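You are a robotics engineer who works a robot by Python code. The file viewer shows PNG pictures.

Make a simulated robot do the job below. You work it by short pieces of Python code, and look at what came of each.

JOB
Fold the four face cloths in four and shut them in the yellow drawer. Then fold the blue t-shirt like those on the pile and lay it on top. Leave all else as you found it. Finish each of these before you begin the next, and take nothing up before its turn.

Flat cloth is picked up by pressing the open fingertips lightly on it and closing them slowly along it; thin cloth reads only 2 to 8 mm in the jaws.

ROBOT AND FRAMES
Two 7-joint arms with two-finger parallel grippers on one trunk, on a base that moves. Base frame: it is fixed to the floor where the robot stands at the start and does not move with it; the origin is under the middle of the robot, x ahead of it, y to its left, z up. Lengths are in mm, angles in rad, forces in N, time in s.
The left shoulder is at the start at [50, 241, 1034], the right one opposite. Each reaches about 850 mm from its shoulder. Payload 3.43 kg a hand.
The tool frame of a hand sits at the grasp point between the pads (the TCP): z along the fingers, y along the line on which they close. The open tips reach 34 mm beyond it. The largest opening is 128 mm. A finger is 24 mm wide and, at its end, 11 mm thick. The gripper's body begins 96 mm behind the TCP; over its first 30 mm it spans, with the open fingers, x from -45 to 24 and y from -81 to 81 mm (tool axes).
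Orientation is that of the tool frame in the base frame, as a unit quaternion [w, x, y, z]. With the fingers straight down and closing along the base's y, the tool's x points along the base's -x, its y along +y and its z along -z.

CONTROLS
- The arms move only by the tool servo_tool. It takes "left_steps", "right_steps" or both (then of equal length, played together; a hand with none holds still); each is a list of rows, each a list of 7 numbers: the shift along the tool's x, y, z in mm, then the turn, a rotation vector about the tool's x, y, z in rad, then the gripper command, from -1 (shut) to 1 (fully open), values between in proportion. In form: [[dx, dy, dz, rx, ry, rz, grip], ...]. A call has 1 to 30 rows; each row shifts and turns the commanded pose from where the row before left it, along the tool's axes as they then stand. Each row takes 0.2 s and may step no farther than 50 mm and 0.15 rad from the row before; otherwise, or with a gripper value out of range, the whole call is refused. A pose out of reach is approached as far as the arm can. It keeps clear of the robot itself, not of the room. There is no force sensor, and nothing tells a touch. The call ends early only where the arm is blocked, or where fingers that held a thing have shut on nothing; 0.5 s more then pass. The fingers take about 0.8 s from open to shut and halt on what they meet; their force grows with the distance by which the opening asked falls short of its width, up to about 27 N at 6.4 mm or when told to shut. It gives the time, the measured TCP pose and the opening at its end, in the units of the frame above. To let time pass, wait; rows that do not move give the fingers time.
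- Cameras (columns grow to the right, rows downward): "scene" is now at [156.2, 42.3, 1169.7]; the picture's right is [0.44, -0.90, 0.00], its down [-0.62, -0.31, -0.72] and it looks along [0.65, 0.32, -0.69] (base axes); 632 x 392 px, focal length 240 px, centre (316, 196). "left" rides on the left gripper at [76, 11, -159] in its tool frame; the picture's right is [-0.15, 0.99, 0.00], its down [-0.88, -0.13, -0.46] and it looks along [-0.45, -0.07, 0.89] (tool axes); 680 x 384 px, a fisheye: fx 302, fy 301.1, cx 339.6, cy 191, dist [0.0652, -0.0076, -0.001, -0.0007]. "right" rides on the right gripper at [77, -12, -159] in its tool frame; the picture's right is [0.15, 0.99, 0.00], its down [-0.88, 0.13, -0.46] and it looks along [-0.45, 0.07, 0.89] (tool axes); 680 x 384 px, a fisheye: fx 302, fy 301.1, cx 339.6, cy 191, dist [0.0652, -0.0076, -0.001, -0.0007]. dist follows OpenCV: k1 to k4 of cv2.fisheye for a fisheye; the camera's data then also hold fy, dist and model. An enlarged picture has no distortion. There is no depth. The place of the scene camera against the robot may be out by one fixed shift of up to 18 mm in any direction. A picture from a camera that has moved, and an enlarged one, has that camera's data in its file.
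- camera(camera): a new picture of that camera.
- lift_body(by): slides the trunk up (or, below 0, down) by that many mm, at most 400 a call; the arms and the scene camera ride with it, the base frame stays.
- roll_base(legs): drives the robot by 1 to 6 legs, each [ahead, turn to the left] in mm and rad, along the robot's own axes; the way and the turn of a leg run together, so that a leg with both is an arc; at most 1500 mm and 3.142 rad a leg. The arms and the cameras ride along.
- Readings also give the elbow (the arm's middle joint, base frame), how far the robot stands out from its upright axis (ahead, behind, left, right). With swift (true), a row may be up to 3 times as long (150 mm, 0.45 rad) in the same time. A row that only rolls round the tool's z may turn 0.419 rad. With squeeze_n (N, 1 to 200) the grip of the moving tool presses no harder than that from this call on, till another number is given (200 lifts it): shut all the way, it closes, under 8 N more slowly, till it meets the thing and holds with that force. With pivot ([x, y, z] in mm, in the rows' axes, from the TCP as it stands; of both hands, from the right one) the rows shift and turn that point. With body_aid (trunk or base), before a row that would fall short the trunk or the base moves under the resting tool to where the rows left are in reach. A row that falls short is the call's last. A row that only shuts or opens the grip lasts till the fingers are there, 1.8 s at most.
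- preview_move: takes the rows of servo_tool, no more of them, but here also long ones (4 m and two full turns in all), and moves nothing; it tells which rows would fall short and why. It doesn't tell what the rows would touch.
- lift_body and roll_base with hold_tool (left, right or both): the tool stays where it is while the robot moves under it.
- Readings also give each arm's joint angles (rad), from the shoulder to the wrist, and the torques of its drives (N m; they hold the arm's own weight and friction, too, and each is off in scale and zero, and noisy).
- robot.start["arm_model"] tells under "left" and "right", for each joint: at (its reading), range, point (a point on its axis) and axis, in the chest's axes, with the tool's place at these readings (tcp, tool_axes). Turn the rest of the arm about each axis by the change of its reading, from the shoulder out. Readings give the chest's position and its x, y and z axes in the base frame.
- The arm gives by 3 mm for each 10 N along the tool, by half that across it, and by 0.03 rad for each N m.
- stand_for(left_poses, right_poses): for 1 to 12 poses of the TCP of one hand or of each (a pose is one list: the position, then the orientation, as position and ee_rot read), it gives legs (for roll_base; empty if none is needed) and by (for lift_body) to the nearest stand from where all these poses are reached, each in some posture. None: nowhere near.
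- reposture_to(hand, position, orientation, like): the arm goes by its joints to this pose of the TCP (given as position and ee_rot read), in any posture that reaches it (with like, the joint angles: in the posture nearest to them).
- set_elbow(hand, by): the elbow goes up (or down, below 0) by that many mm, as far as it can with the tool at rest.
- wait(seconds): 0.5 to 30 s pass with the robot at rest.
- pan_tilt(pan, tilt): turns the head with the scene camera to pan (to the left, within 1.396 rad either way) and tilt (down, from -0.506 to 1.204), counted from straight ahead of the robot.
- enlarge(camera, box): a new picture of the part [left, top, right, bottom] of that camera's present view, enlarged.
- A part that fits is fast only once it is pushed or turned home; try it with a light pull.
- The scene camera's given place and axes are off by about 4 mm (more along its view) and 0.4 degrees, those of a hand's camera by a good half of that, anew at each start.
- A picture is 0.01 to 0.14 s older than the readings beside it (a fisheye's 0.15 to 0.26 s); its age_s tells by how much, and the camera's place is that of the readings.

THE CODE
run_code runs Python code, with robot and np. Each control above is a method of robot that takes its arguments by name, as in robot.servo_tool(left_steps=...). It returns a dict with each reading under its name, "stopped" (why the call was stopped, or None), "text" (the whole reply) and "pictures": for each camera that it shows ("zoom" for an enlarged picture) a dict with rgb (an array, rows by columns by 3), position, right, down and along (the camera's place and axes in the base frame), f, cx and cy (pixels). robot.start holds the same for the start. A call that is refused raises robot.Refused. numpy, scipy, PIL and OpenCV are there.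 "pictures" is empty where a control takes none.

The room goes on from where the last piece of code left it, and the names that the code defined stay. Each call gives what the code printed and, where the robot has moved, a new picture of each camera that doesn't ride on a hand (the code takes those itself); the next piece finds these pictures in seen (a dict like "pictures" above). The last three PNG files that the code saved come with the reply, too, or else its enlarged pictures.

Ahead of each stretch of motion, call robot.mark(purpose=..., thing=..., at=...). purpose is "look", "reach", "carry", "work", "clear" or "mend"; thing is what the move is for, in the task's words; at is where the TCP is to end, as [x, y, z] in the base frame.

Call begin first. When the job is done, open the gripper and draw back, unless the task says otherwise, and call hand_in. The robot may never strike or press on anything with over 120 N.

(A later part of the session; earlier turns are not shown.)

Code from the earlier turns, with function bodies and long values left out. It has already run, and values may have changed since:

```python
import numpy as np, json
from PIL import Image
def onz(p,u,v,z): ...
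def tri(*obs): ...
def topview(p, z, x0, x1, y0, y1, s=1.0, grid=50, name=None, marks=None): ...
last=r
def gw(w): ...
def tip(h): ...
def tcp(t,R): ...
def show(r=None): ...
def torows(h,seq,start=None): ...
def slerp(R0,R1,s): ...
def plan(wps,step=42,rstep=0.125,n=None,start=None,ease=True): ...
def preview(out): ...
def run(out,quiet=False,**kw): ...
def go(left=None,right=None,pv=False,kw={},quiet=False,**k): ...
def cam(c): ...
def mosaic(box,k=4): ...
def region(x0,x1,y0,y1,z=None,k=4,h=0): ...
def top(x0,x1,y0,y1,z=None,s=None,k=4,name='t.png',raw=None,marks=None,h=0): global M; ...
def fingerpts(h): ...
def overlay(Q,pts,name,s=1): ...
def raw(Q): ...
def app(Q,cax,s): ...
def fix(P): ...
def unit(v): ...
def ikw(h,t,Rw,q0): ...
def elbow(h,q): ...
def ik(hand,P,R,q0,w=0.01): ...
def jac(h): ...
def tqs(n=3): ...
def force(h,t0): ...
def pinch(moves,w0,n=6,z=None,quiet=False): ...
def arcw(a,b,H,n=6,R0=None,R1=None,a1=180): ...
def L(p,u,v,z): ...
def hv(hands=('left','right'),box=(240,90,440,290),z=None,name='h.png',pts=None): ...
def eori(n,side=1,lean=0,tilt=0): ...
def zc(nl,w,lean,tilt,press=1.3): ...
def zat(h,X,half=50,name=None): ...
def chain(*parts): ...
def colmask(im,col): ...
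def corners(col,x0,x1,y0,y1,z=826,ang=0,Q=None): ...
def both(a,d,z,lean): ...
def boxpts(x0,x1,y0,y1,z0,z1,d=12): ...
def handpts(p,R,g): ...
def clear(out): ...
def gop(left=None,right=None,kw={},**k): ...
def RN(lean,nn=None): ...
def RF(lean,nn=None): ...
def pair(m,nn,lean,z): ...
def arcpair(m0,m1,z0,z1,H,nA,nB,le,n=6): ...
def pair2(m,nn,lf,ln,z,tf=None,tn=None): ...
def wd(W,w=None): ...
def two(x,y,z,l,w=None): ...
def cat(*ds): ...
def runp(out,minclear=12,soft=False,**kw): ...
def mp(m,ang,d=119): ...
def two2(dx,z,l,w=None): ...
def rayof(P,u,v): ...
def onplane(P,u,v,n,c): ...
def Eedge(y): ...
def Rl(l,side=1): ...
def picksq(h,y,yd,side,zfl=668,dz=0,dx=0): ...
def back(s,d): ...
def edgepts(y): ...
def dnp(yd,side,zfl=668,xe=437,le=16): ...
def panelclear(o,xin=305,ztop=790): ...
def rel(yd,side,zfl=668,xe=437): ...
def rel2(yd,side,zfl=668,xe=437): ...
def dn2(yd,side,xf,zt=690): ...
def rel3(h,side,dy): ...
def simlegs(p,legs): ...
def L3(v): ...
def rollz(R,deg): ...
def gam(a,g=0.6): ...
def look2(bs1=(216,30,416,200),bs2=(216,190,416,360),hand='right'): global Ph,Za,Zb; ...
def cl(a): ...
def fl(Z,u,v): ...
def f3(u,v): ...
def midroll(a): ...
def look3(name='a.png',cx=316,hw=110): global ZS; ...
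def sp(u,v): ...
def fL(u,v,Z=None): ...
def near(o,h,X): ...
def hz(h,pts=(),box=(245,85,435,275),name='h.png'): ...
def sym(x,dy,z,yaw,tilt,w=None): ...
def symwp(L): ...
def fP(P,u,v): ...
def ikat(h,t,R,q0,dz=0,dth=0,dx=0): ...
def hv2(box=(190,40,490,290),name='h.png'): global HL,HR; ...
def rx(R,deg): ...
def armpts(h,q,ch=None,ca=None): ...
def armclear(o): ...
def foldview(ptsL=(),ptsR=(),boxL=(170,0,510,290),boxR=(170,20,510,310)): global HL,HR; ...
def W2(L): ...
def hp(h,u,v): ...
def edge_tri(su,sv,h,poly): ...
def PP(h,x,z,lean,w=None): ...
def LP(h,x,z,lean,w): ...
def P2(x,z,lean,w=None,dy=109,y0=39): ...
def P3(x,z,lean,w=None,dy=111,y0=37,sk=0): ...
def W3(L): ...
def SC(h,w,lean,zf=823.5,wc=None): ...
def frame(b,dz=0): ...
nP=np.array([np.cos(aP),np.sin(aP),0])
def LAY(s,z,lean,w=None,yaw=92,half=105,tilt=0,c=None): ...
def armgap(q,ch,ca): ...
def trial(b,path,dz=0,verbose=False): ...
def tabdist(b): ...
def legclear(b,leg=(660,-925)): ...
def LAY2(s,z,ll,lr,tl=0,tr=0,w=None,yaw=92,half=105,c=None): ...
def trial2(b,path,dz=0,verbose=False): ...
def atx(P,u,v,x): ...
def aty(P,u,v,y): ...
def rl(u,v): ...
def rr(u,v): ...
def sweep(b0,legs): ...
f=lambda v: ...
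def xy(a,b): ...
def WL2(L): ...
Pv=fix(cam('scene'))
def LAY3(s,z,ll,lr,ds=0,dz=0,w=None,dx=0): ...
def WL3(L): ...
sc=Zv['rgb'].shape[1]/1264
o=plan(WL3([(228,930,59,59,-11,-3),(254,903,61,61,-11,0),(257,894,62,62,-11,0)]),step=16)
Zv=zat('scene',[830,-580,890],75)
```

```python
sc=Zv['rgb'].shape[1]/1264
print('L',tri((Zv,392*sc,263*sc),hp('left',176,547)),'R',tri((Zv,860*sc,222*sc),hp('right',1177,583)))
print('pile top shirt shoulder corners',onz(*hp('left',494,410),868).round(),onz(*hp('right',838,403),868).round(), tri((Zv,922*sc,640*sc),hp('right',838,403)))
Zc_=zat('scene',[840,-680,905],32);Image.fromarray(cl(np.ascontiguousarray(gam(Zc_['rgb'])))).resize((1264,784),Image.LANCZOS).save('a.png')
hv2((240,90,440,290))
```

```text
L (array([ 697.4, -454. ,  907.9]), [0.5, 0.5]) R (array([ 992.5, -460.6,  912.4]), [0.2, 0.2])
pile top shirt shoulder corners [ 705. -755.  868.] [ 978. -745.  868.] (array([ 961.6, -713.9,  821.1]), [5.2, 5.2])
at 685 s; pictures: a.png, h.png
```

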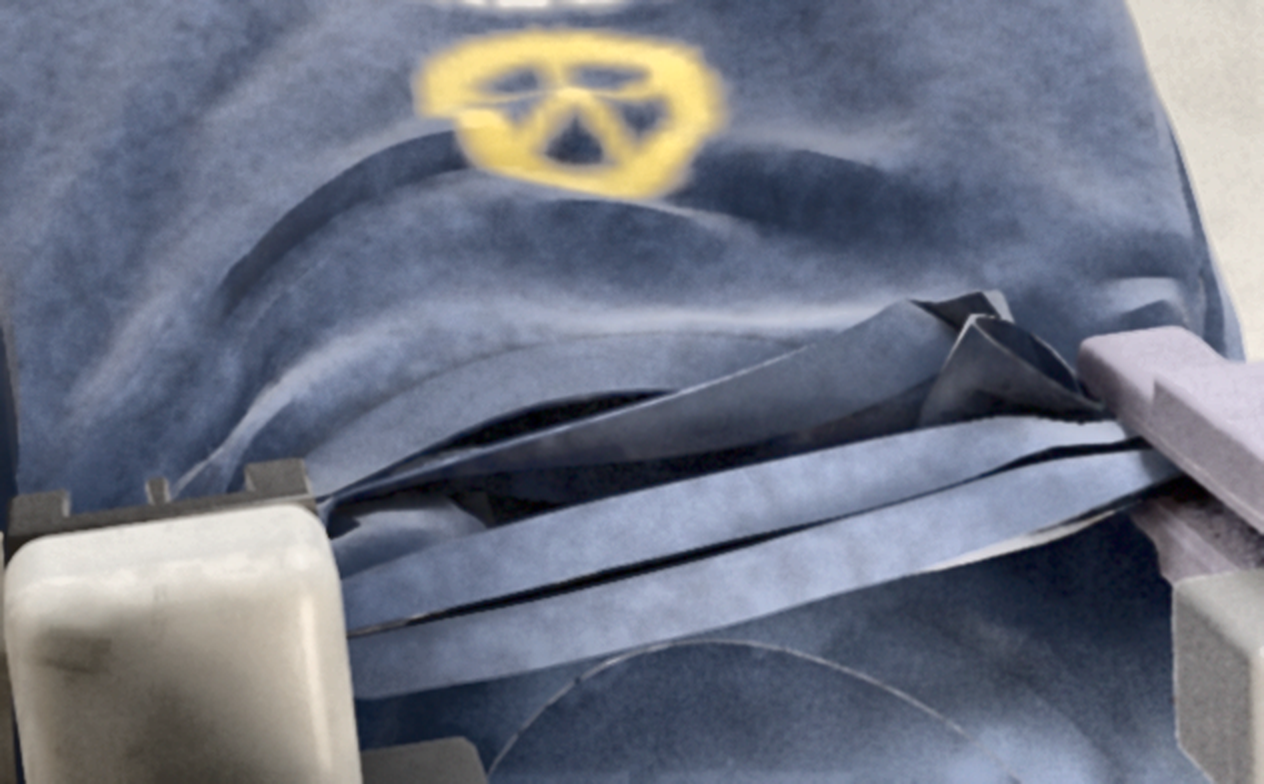

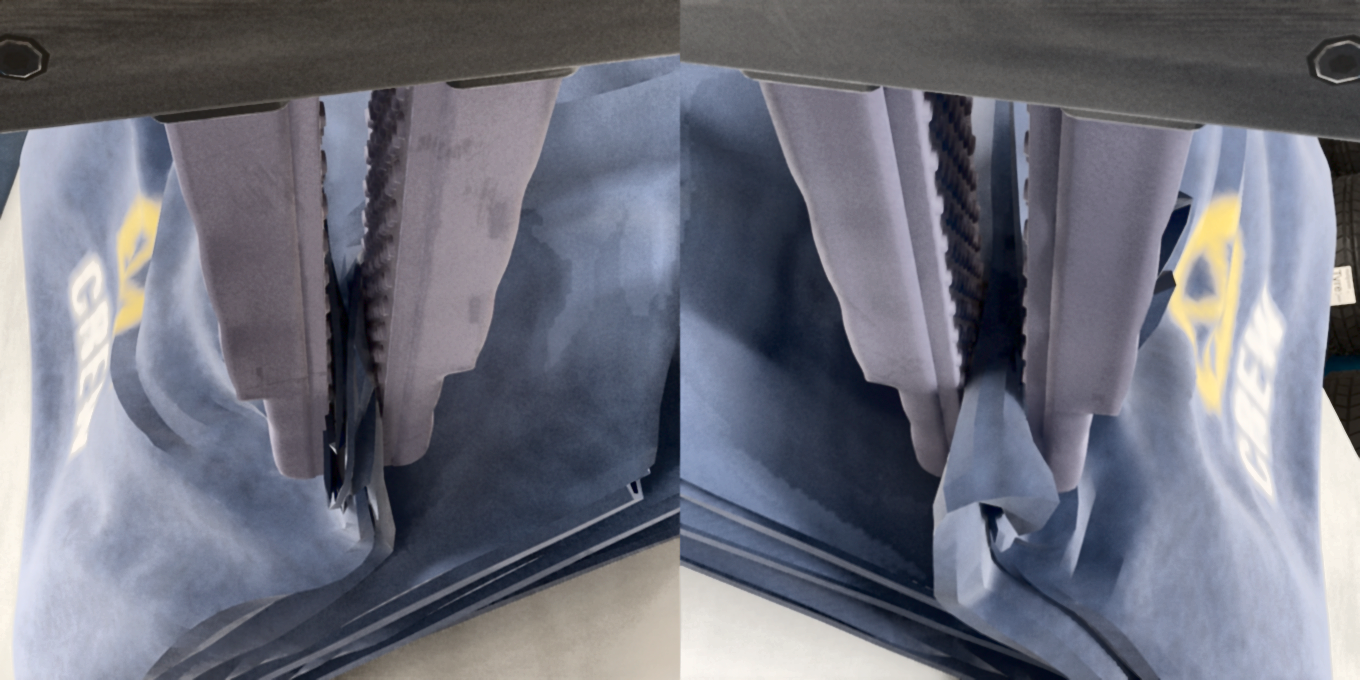

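```python
def REL(s,z,lean,w,half=105,ds=-11):
    u=np.cos(np.radians(lean))*nP+np.array([0,0,np.sin(np.radians(lean))])
    a,b=LAY2(s,z,lean,lean,0,0,w,half=half)
    return (a[0]+w/2*u,a[1],w),(b[0]-ds*nP+w/2*u,b[1],w)
def WR_(L):
    a=[REL(*l) for l in L];return {'left':[p[0] for p in a],'right':[p[1] for p in a]}
robot.mark(purpose='clear',thing='blue t-shirt',at=[740,-740,930])
o=chain((WR_([(261,889,62,22)]),dict(n=3,ease=False)),(WR_([(281,888,50,34),(304,887,34,50),(324,887,21,66),(336,887,14,80)]),dict(step=14,rstep=0.1)))
runp(o)
Zc_=zat('scene',[840,-660,895],50);Image.fromarray(cl(np.ascontiguousarray(gam(Zc_['rgb'])))).resize((1264,784),Image.LANCZOS).save('a.png')
hv2((170,20,510,360))
```

```text
clear (81, 2, 883)
t 688.6 stopped None base [733.1, -1272.6, 1.538] chest z 1217.6
  left tip [ 735.3 -741.   896.1] z [-0.01  0.24 -0.97] y [-0.03  0.97  0.24] w 79.6 el [ 456. -909. 1179.] q [ 1.44  0.22 -1.59  1.47  1.22 -1.45 -0.23]
  right tip [ 944.9 -722.3  895.5] z [-0.01  0.24 -0.97] y [ 0.04 -0.97 -0.24] w 79.6 el [1168. -989. 1173.] q [ 1.38  0.7  -1.5   1.63  1.24 -1.38 -0.69]
  rows 13 err {'left': array([-0.1, -0.3, -0.6]), 'right': array([-0.1,  0.2, -1.2])}
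at 690 s; pictures: scene, a.png, h.png
```

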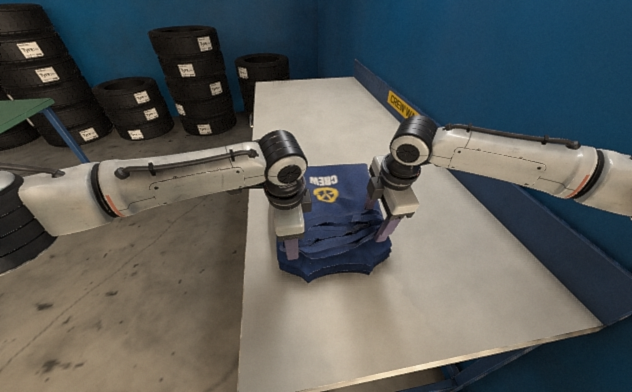

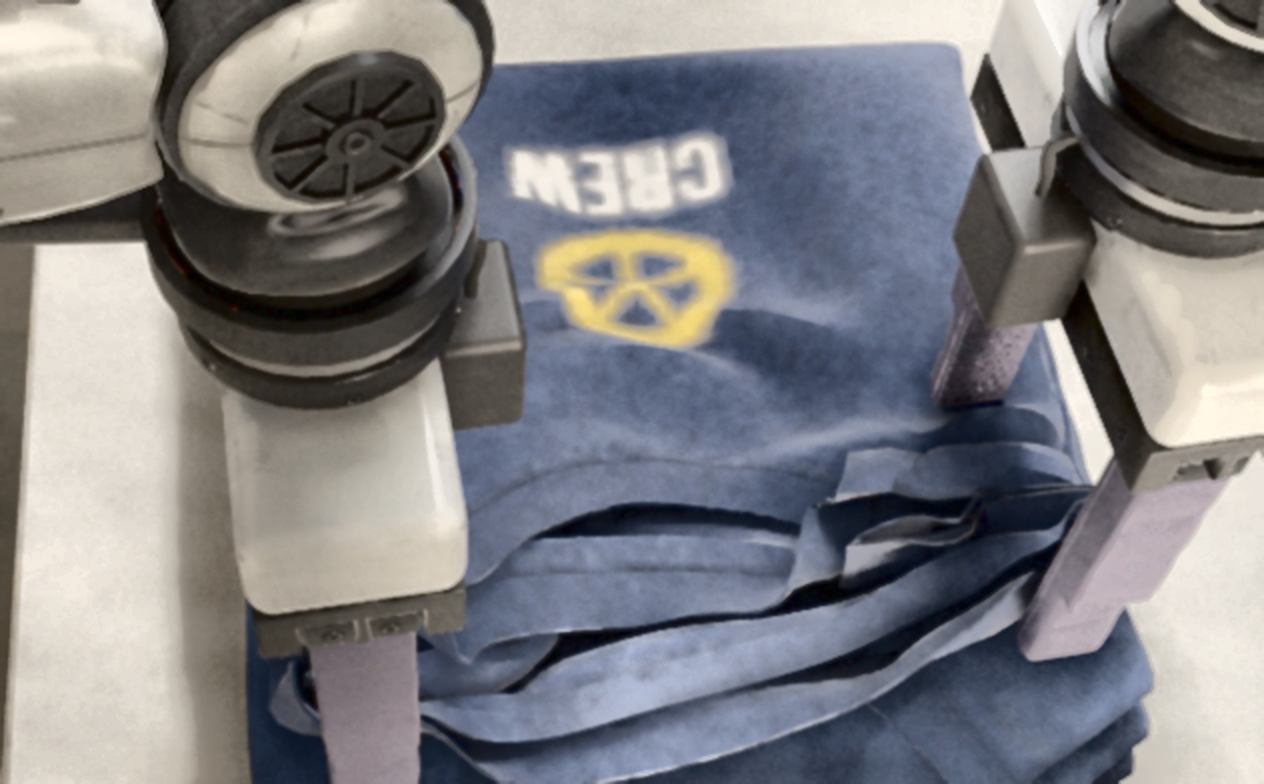

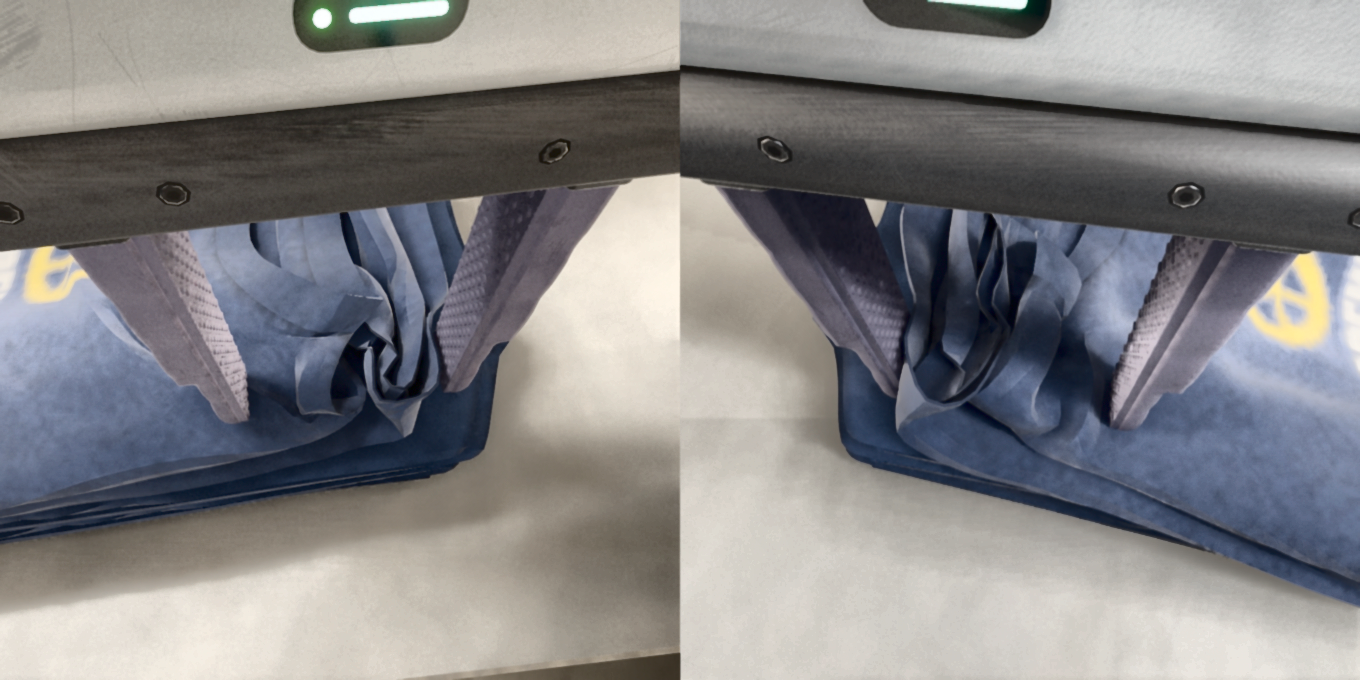

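```python
ims=[]
for h in('left','right'):
    X=tip(h)+[0,0,-2];Z=zat(h,X,62)
    ims.append(cl(np.ascontiguousarray(gam(Z['rgb'][::-1,::-1]))))
    if h=='left':HL=Z
    else:HR=Z
Image.fromarray(np.hstack(ims)).save('h.png')
Zc_=zat('scene',[900,-715,895],22);Image.fromarray(cl(np.ascontiguousarray(gam(Zc_['rgb'])))).resize((1264,784),Image.LANCZOS).save('a.png')
Zd_=zat('scene',[770,-735,895],22);Image.fromarray(cl(np.ascontiguousarray(gam(Zd_['rgb'])))).resize((1264,784),Image.LANCZOS).save('b.png')
```

```text
at 690 s; pictures: h.png, a.png, b.png
```

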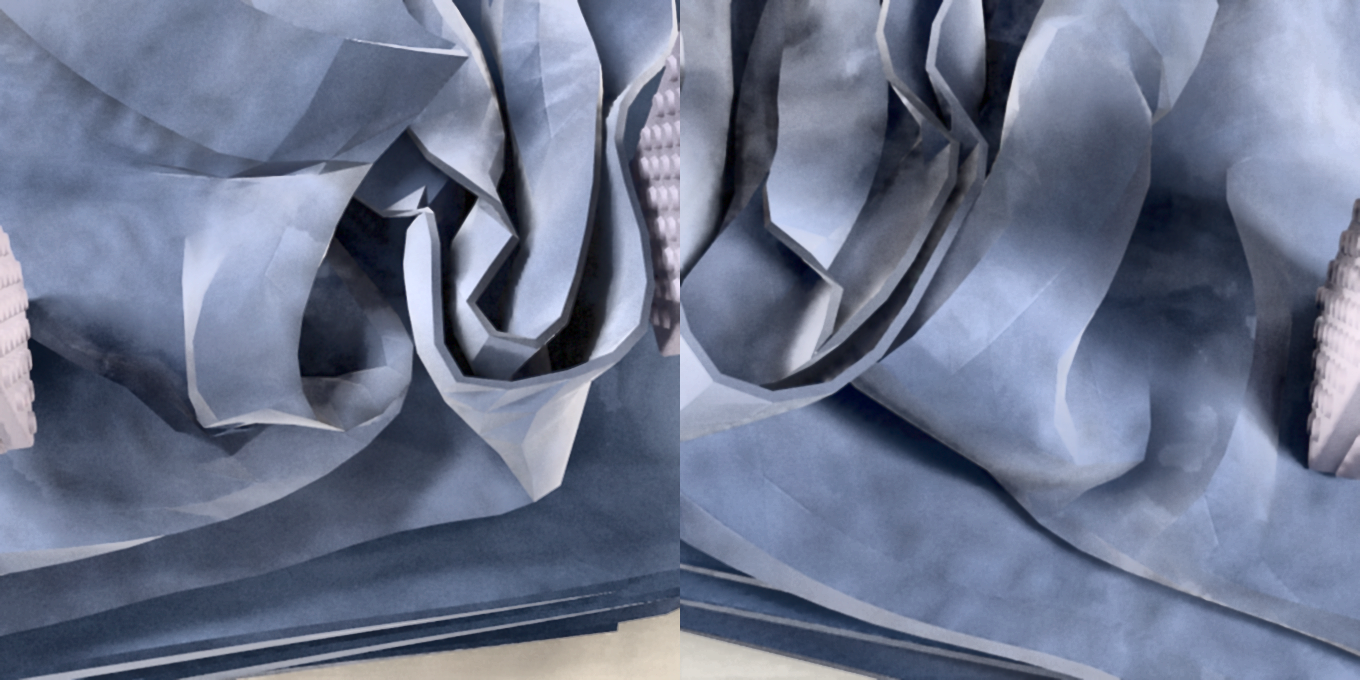

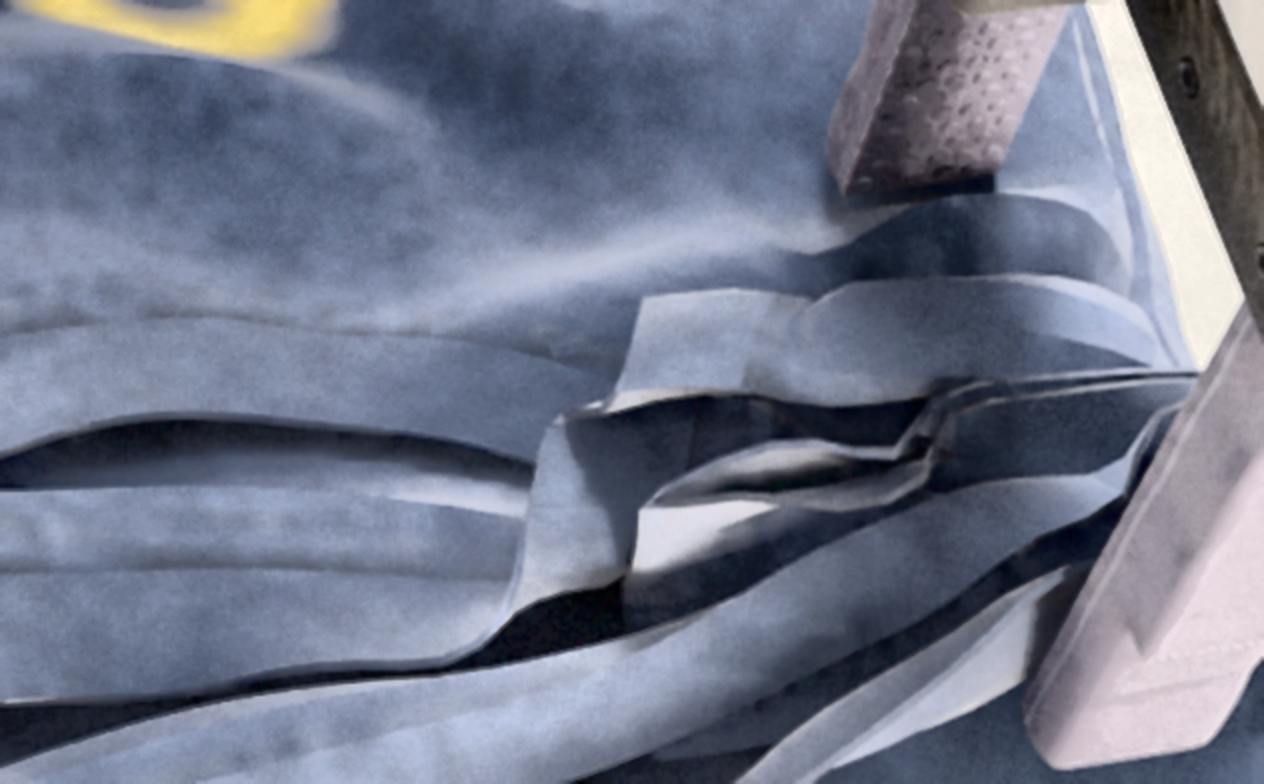

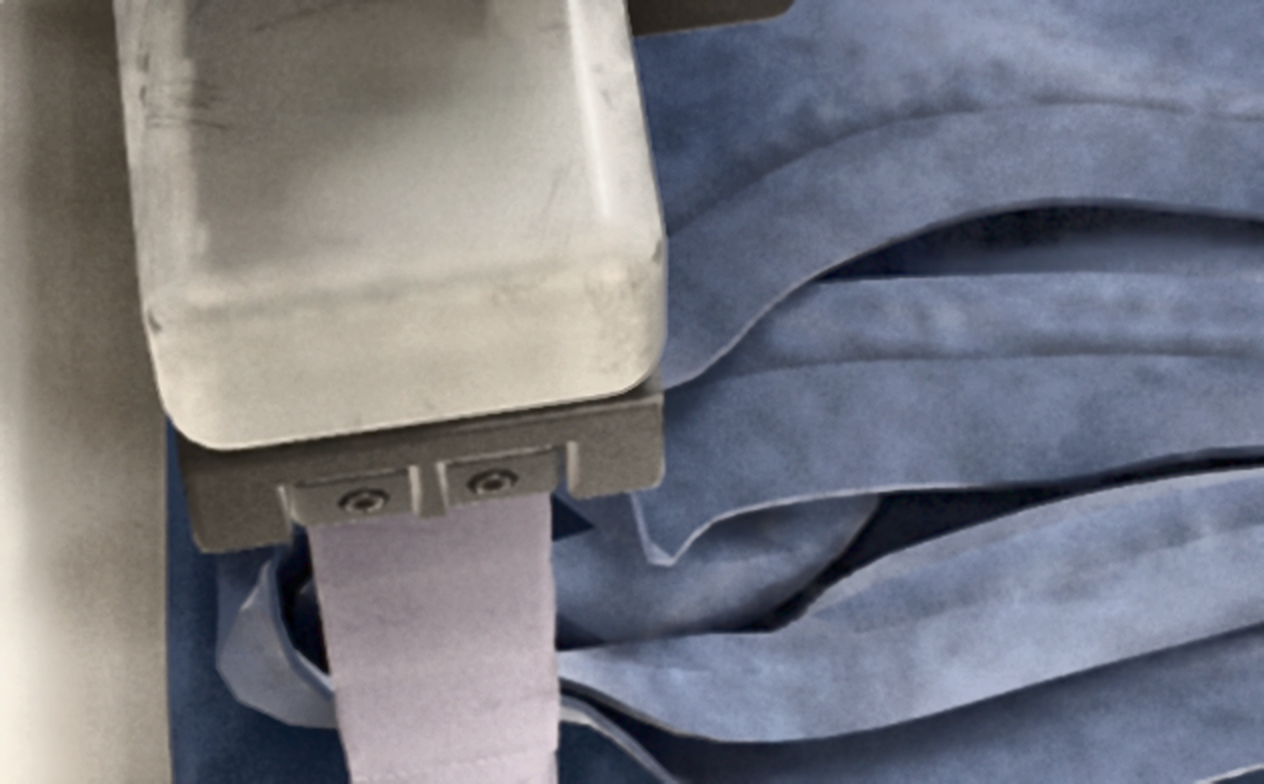

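```python
def STR(s,z,lean,w,half=105,ds=-11):
    u=np.cos(np.radians(lean))*nP+np.array([0,0,np.sin(np.radians(lean))])
    a,b=LAY2(s,z,lean,lean,0,0,w,half=half)
    return (a[0]-w/2*u,a[1],w),(b[0]-ds*nP-w/2*u,b[1],w)
def WS(L):
    a=[STR(*l) for l in L];return {'left':[p[0] for p in a],'right':[p[1] for p in a]}
robot.mark(purpose='work',thing='blue t-shirt',at=[740,-840,900])
o=plan(WS([(278,897,14,80,102),(300,891,19,80,101),(325,885,24,80,101),(352,882,26,80,101),(385,905,26,80,105)]),step=13)
runp(o)
Zc_=zat('scene',[840,-640,895],52);Image.fromarray(cl(np.ascontiguousarray(gam(Zc_['rgb'])))).resize((1264,784),Image.LANCZOS).save('a.png')
hv2((150,0,530,380))
```

```text
clear (74, 7, 945)
STOPPED stopped in row 9 (left hand): the arm was blocked; the commanded pose is now the measured one
t 692.4 stopped stopped in row 9 (left hand): the arm was blocked; the commanded pose is now the measured one base [733.1, -1273.0, 1.538] chest z 1216.0
  left tip [ 742.1 -800.6  897.2] z [-0.    0.45 -0.89] y [-0.05  0.89  0.45] w 78.3 el [ 444. -912. 1173.] q [ 1.44  0.26 -1.69  1.88  0.94 -1.52  0.18]
  right tip [ 946.1 -781.1  897.8] z [-0.01  0.45 -0.89] y [ 0.04 -0.89 -0.45] w 78.9 el [ 1216. -1038.  1166.] q [ 1.32  0.91 -1.56  2.1   0.92 -1.31 -0.37]
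  rows 13 err {'left': array([ 1.8, 63.4,  9.6]), 'right': array([-3.4, 64.5, 10.2])}
at 693 s; pictures: scene, a.png, h.png
```

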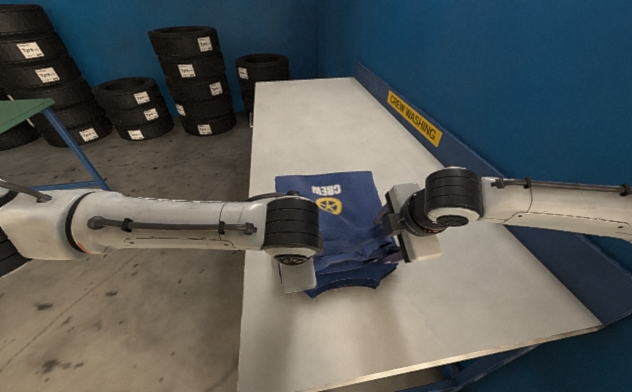

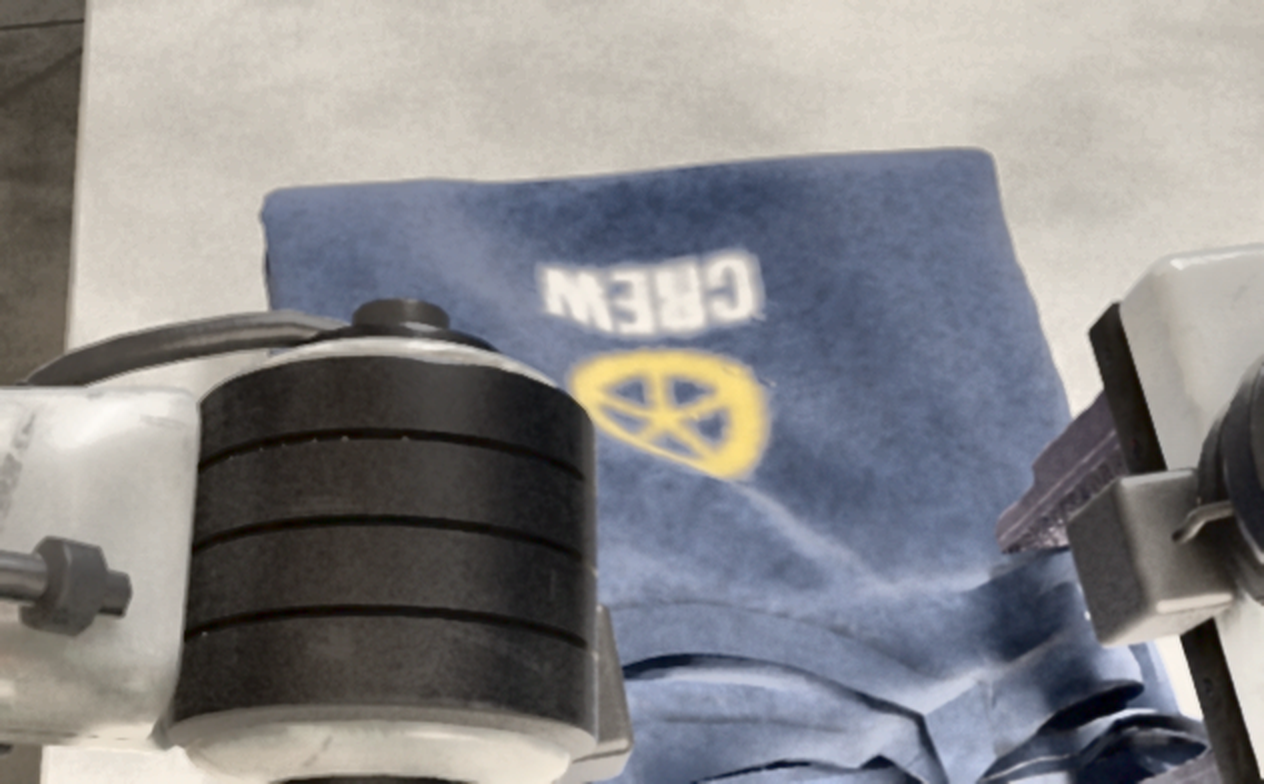

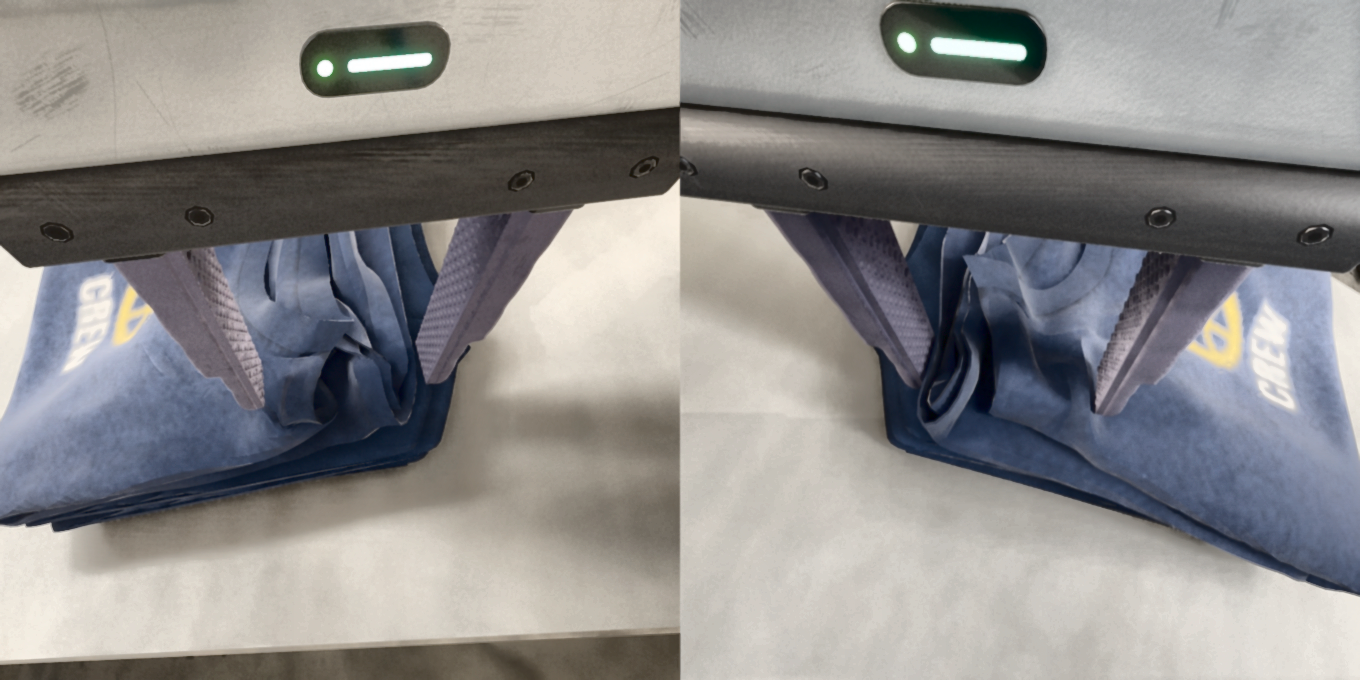

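```python
print(last['text'])
Pn=fix(cam('scene'))
Zn=zat('scene',[840,-800,850],40);Image.fromarray(cl(np.ascontiguousarray(gam(Zn['rgb'])))).resize((1264,784),Image.LANCZOS).save('a.png')
a=topview(Pv,828,640,1040,-920,-620,2.2);b=topview(Zn,828,640,1040,-920,-620,2.2)
Image.fromarray(gam(np.hstack([np.array(a),np.array(b)]))).save('t.png')
print('top shirt shoulder corners now',onz(*hp('left',438,447),866).round(),onz(*hp('right',888,442),866).round())
```

```text
t: 692.4
left_position: [742.1, -815.9, 927.6]
left_ee_rot: [0.005, -0.024, 0.973, 0.231]
left_gripper_width: 78.3
left_joint angles: [1.438, 0.258, -1.689, 1.878, 0.937, -1.52, 0.182]
left_joint torques: [8.89, -1.63, 2.54, 1.56, 0.94, 0.47, 0.14]
left_elbow: [444.0, -912.0, 1173.0]
right_position: [946.4, -796.4, 928.2]
right_ee_rot: [-0.231, 0.973, 0.019, 0.0]
right_gripper_width: 78.9
right_joint angles: [1.325, 0.909, -1.555, 2.096, 0.915, -1.312, -0.372]
right_joint torques: [8.62, 0.42, 2.97, 0.6, -0.01, 0.18, 0.08]
right_elbow: [1216.0, -1038.0, 1166.0]
left joints allow a turn about the tool's z of: [3.491, -3.84]
right joints allow a turn about the tool's z of: [4.712, -3.142]
trunk travel left (down, up): [-390.0, 11.0]
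robot x, y, heading: [733.1, -1273.0, 1.538]
stands out: [540.0, 280.0, 350.0, 530.0]
chest position: [734.3, -1274.2, 1216.0]
chest axes: [[0.0311, 0.9995, 0.0014], [-0.9995, 0.0311, -0.0003], [-0.0003, -0.0014, 1.0]]
head pan, tilt: [-0.119, 0.721]
stopped in row 9 (left hand): the arm was blocked; the commanded pose is now the measured one
top shirt shoulder corners now [ 705. -837.  866.] [ 988. -828.  866.]
at 693 s; pictures: a.png, t.png
```

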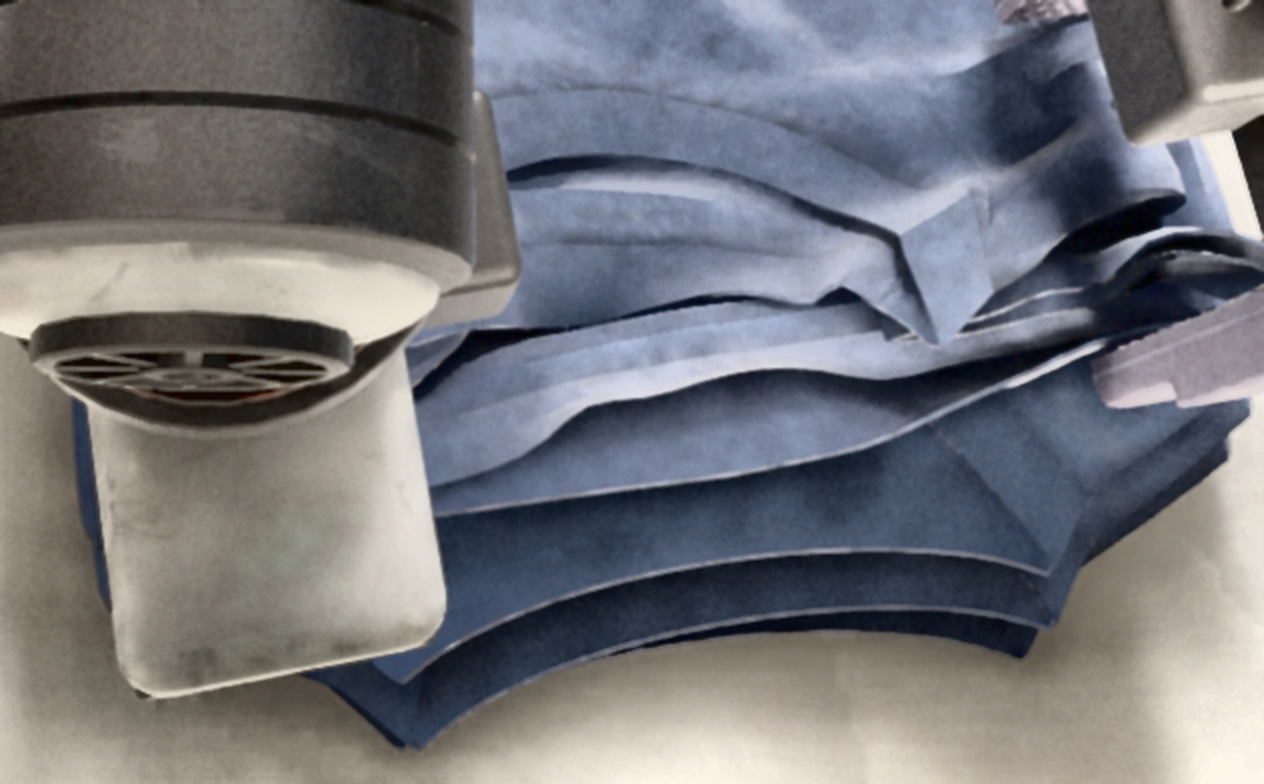

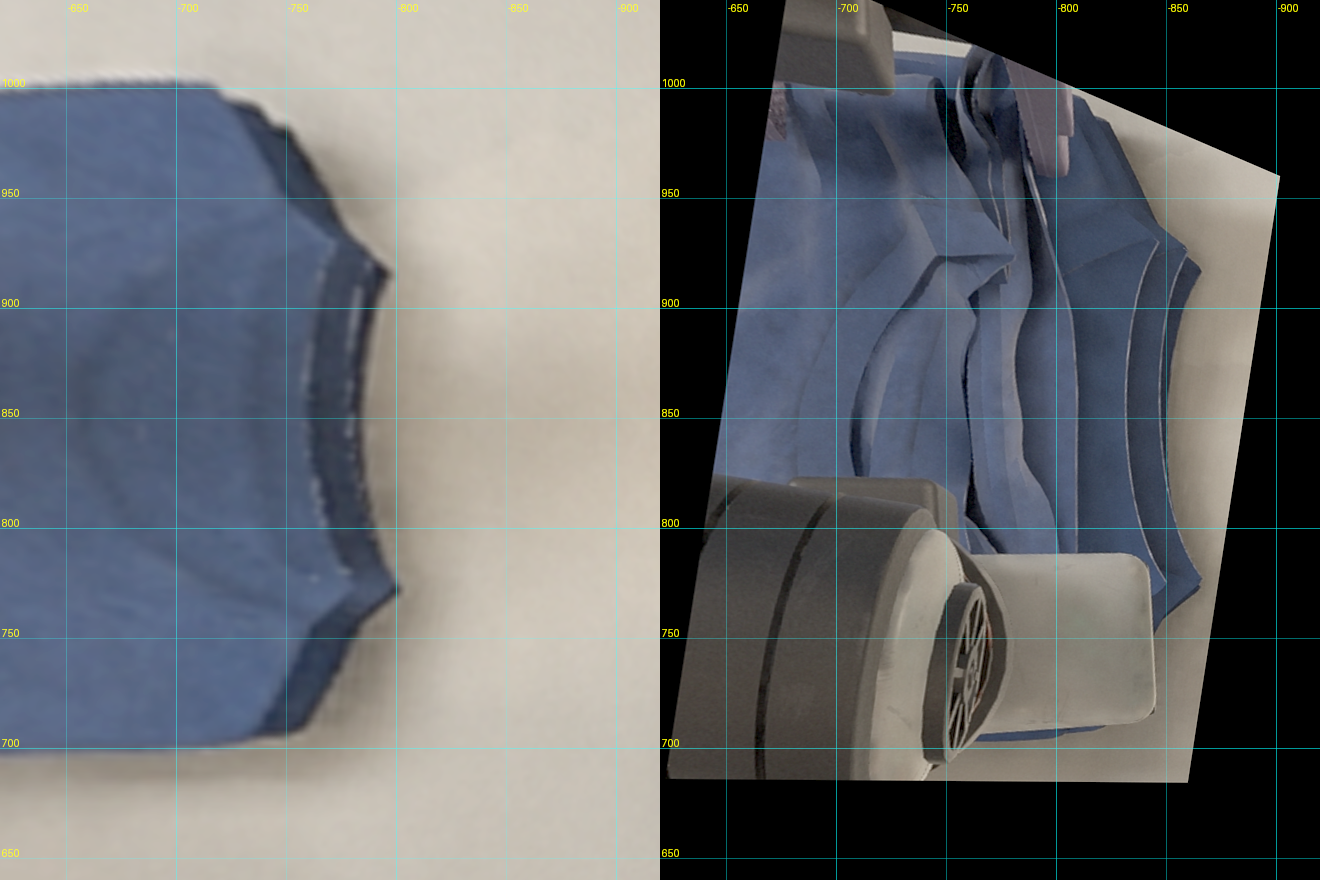

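```python
robot.mark(purpose='mend',thing='pile',at=[772,-820,873])
nY=np.array([0,1.,0])
def PU(y,z,lean,w=None,tilt=10,xl=774,xr=917,dy=0):
    return (np.array([xl,y,z]),eori(nY,1,lean,tilt),w),(np.array([xr,y+dy,z]),eori(nY,-1,lean,tilt),w)
def WP(L):
    a=[PU(*l) for l in L];return {'left':[p[0] for p in a],'right':[p[1] for p in a]}
w1=WP([(-865,918,18,40,4,752,936,8),(-903,885,13,0,9,770,920),(-900,843,14,0)])
w1['left'].insert(0,(tip('left')+[0,-8,22],None,None));w1['right'].insert(0,(tip('right')+[0,-8,22],None,None))
o=plan(w1,step=22);print(preview(o),clear(o),armclear(o))
runp(o)
Zn=zat('scene',[840,-800,850],50);Image.fromarray(cl(np.ascontiguousarray(gam(Zn['rgb'])))).resize((1264,784),Image.LANCZOS).save('a.png')
hv2((170,20,510,360))
```

```text
every row is in reach (79, 0, 943) ([98, 100, 105, 109, 112, 117, 119, 125, 126, 127, 129], array([ 430., -926., 1128.]), array([ 964., -964., 1101.]))
clear (79, 0, 943)
t 695.8 stopped None base [733.1, -1272.6, 1.538] chest z 1218.9
  left tip [ 773.9 -900.1  838.3] z [ 0.17  0.24 -0.96] y [-0.    0.97  0.24] w 0.0 el [ 432. -926. 1126.] q [ 1.27  0.3  -1.7   2.    0.94 -1.38  0.21]
  right tip [ 915.7 -897.9  838.5] z [-0.17  0.24 -0.95] y [-0.   -0.97 -0.24] w 0.0 el [ 1237. -1075.  1147.] q [ 1.16  1.03 -1.59  2.27  0.98 -1.18 -0.3 ]
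  rows 11 err {'left': array([ 0.1, -0.1, -4.7]), 'right': array([-1.3,  2. , -4.5])}
at 696 s; pictures: scene, a.png, h.png
```

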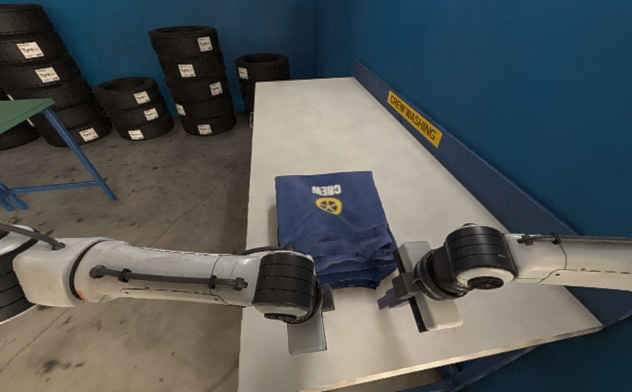

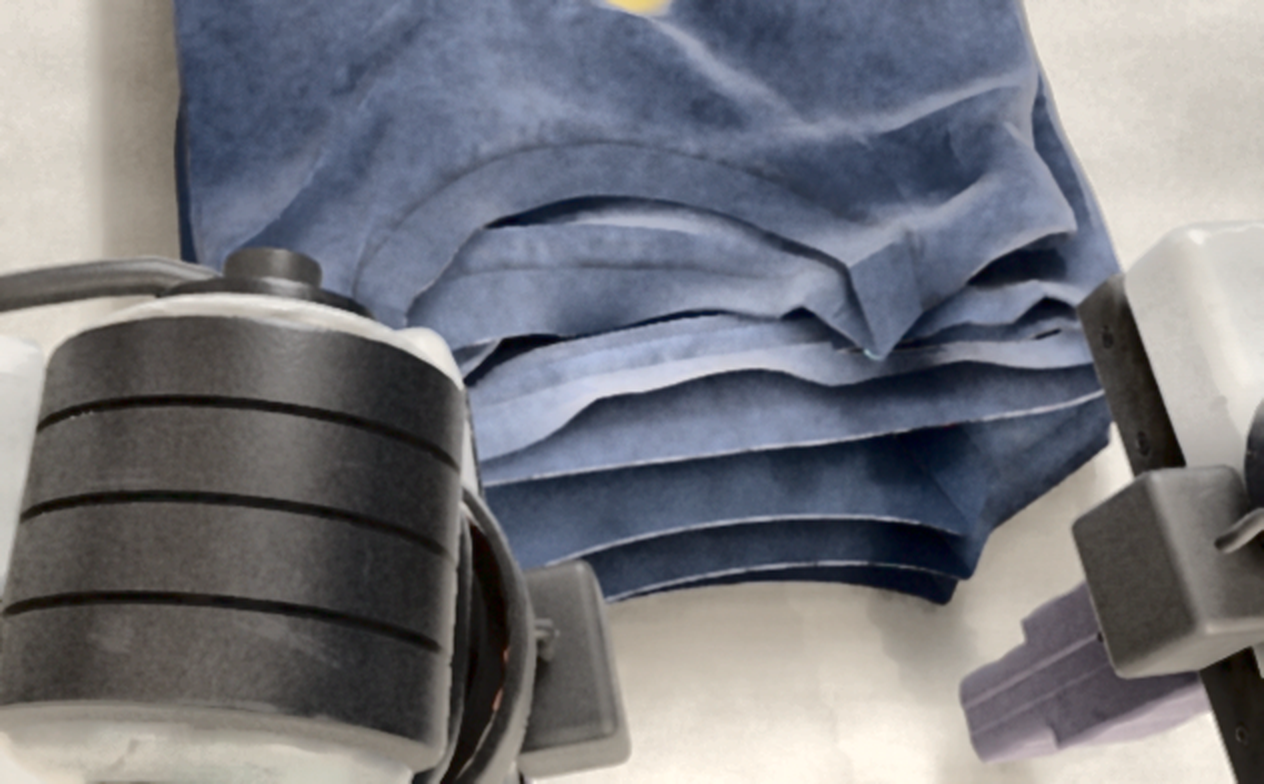

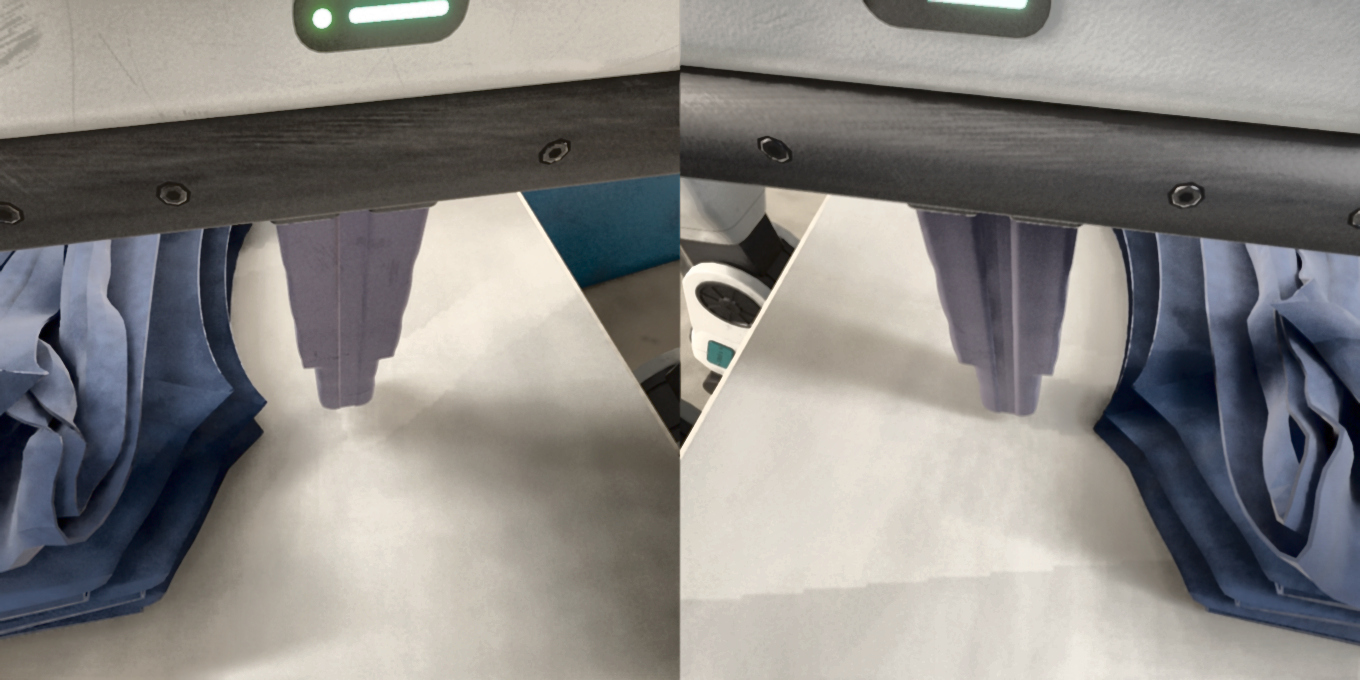

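```python
o=plan(WP([(-880,843,14,0),(-822,843,14,0,10,772,916,3)]),step=9)
runp(o)
Zn=zat('scene',[840,-760,850],50);Image.fromarray(cl(np.ascontiguousarray(gam(Zn['rgb'])))).resize((1264,784),Image.LANCZOS).save('a.png')
hv2((170,20,510,360))
a=topview(Pv,828,640,1040,-920,-620,2.2);b=topview(Zn,828,640,1040,-920,-620,2.2)
Image.fromarray(gam(np.hstack([np.array(a),np.array(b)]))).save('t.png')
```

```text
clear (83, 0, 940)
t 698.4 stopped None base [733.1, -1272.6, 1.538] chest z 1218.9
  left tip [ 771.8 -822.2  843.1] z [ 0.17  0.24 -0.96] y [-0.    0.97  0.24] w 0.0 el [ 428. -923. 1136.] q [ 1.3   0.31 -1.64  1.76  1.05 -1.28 -0.04]
  right tip [ 916.1 -820.2  843.3] z [-0.17  0.24 -0.96] y [-0.   -0.97 -0.24] w 0.0 el [ 1214. -1043.  1147.] q [ 1.21  0.91 -1.53  1.99  1.13 -1.17 -0.48]
  rows 11 err {'left': array([-0.2, -0.1,  0.1]), 'right': array([ 0.1, -1.2,  0.3])}
at 698 s; pictures: scene, a.png, h.png, t.png
```

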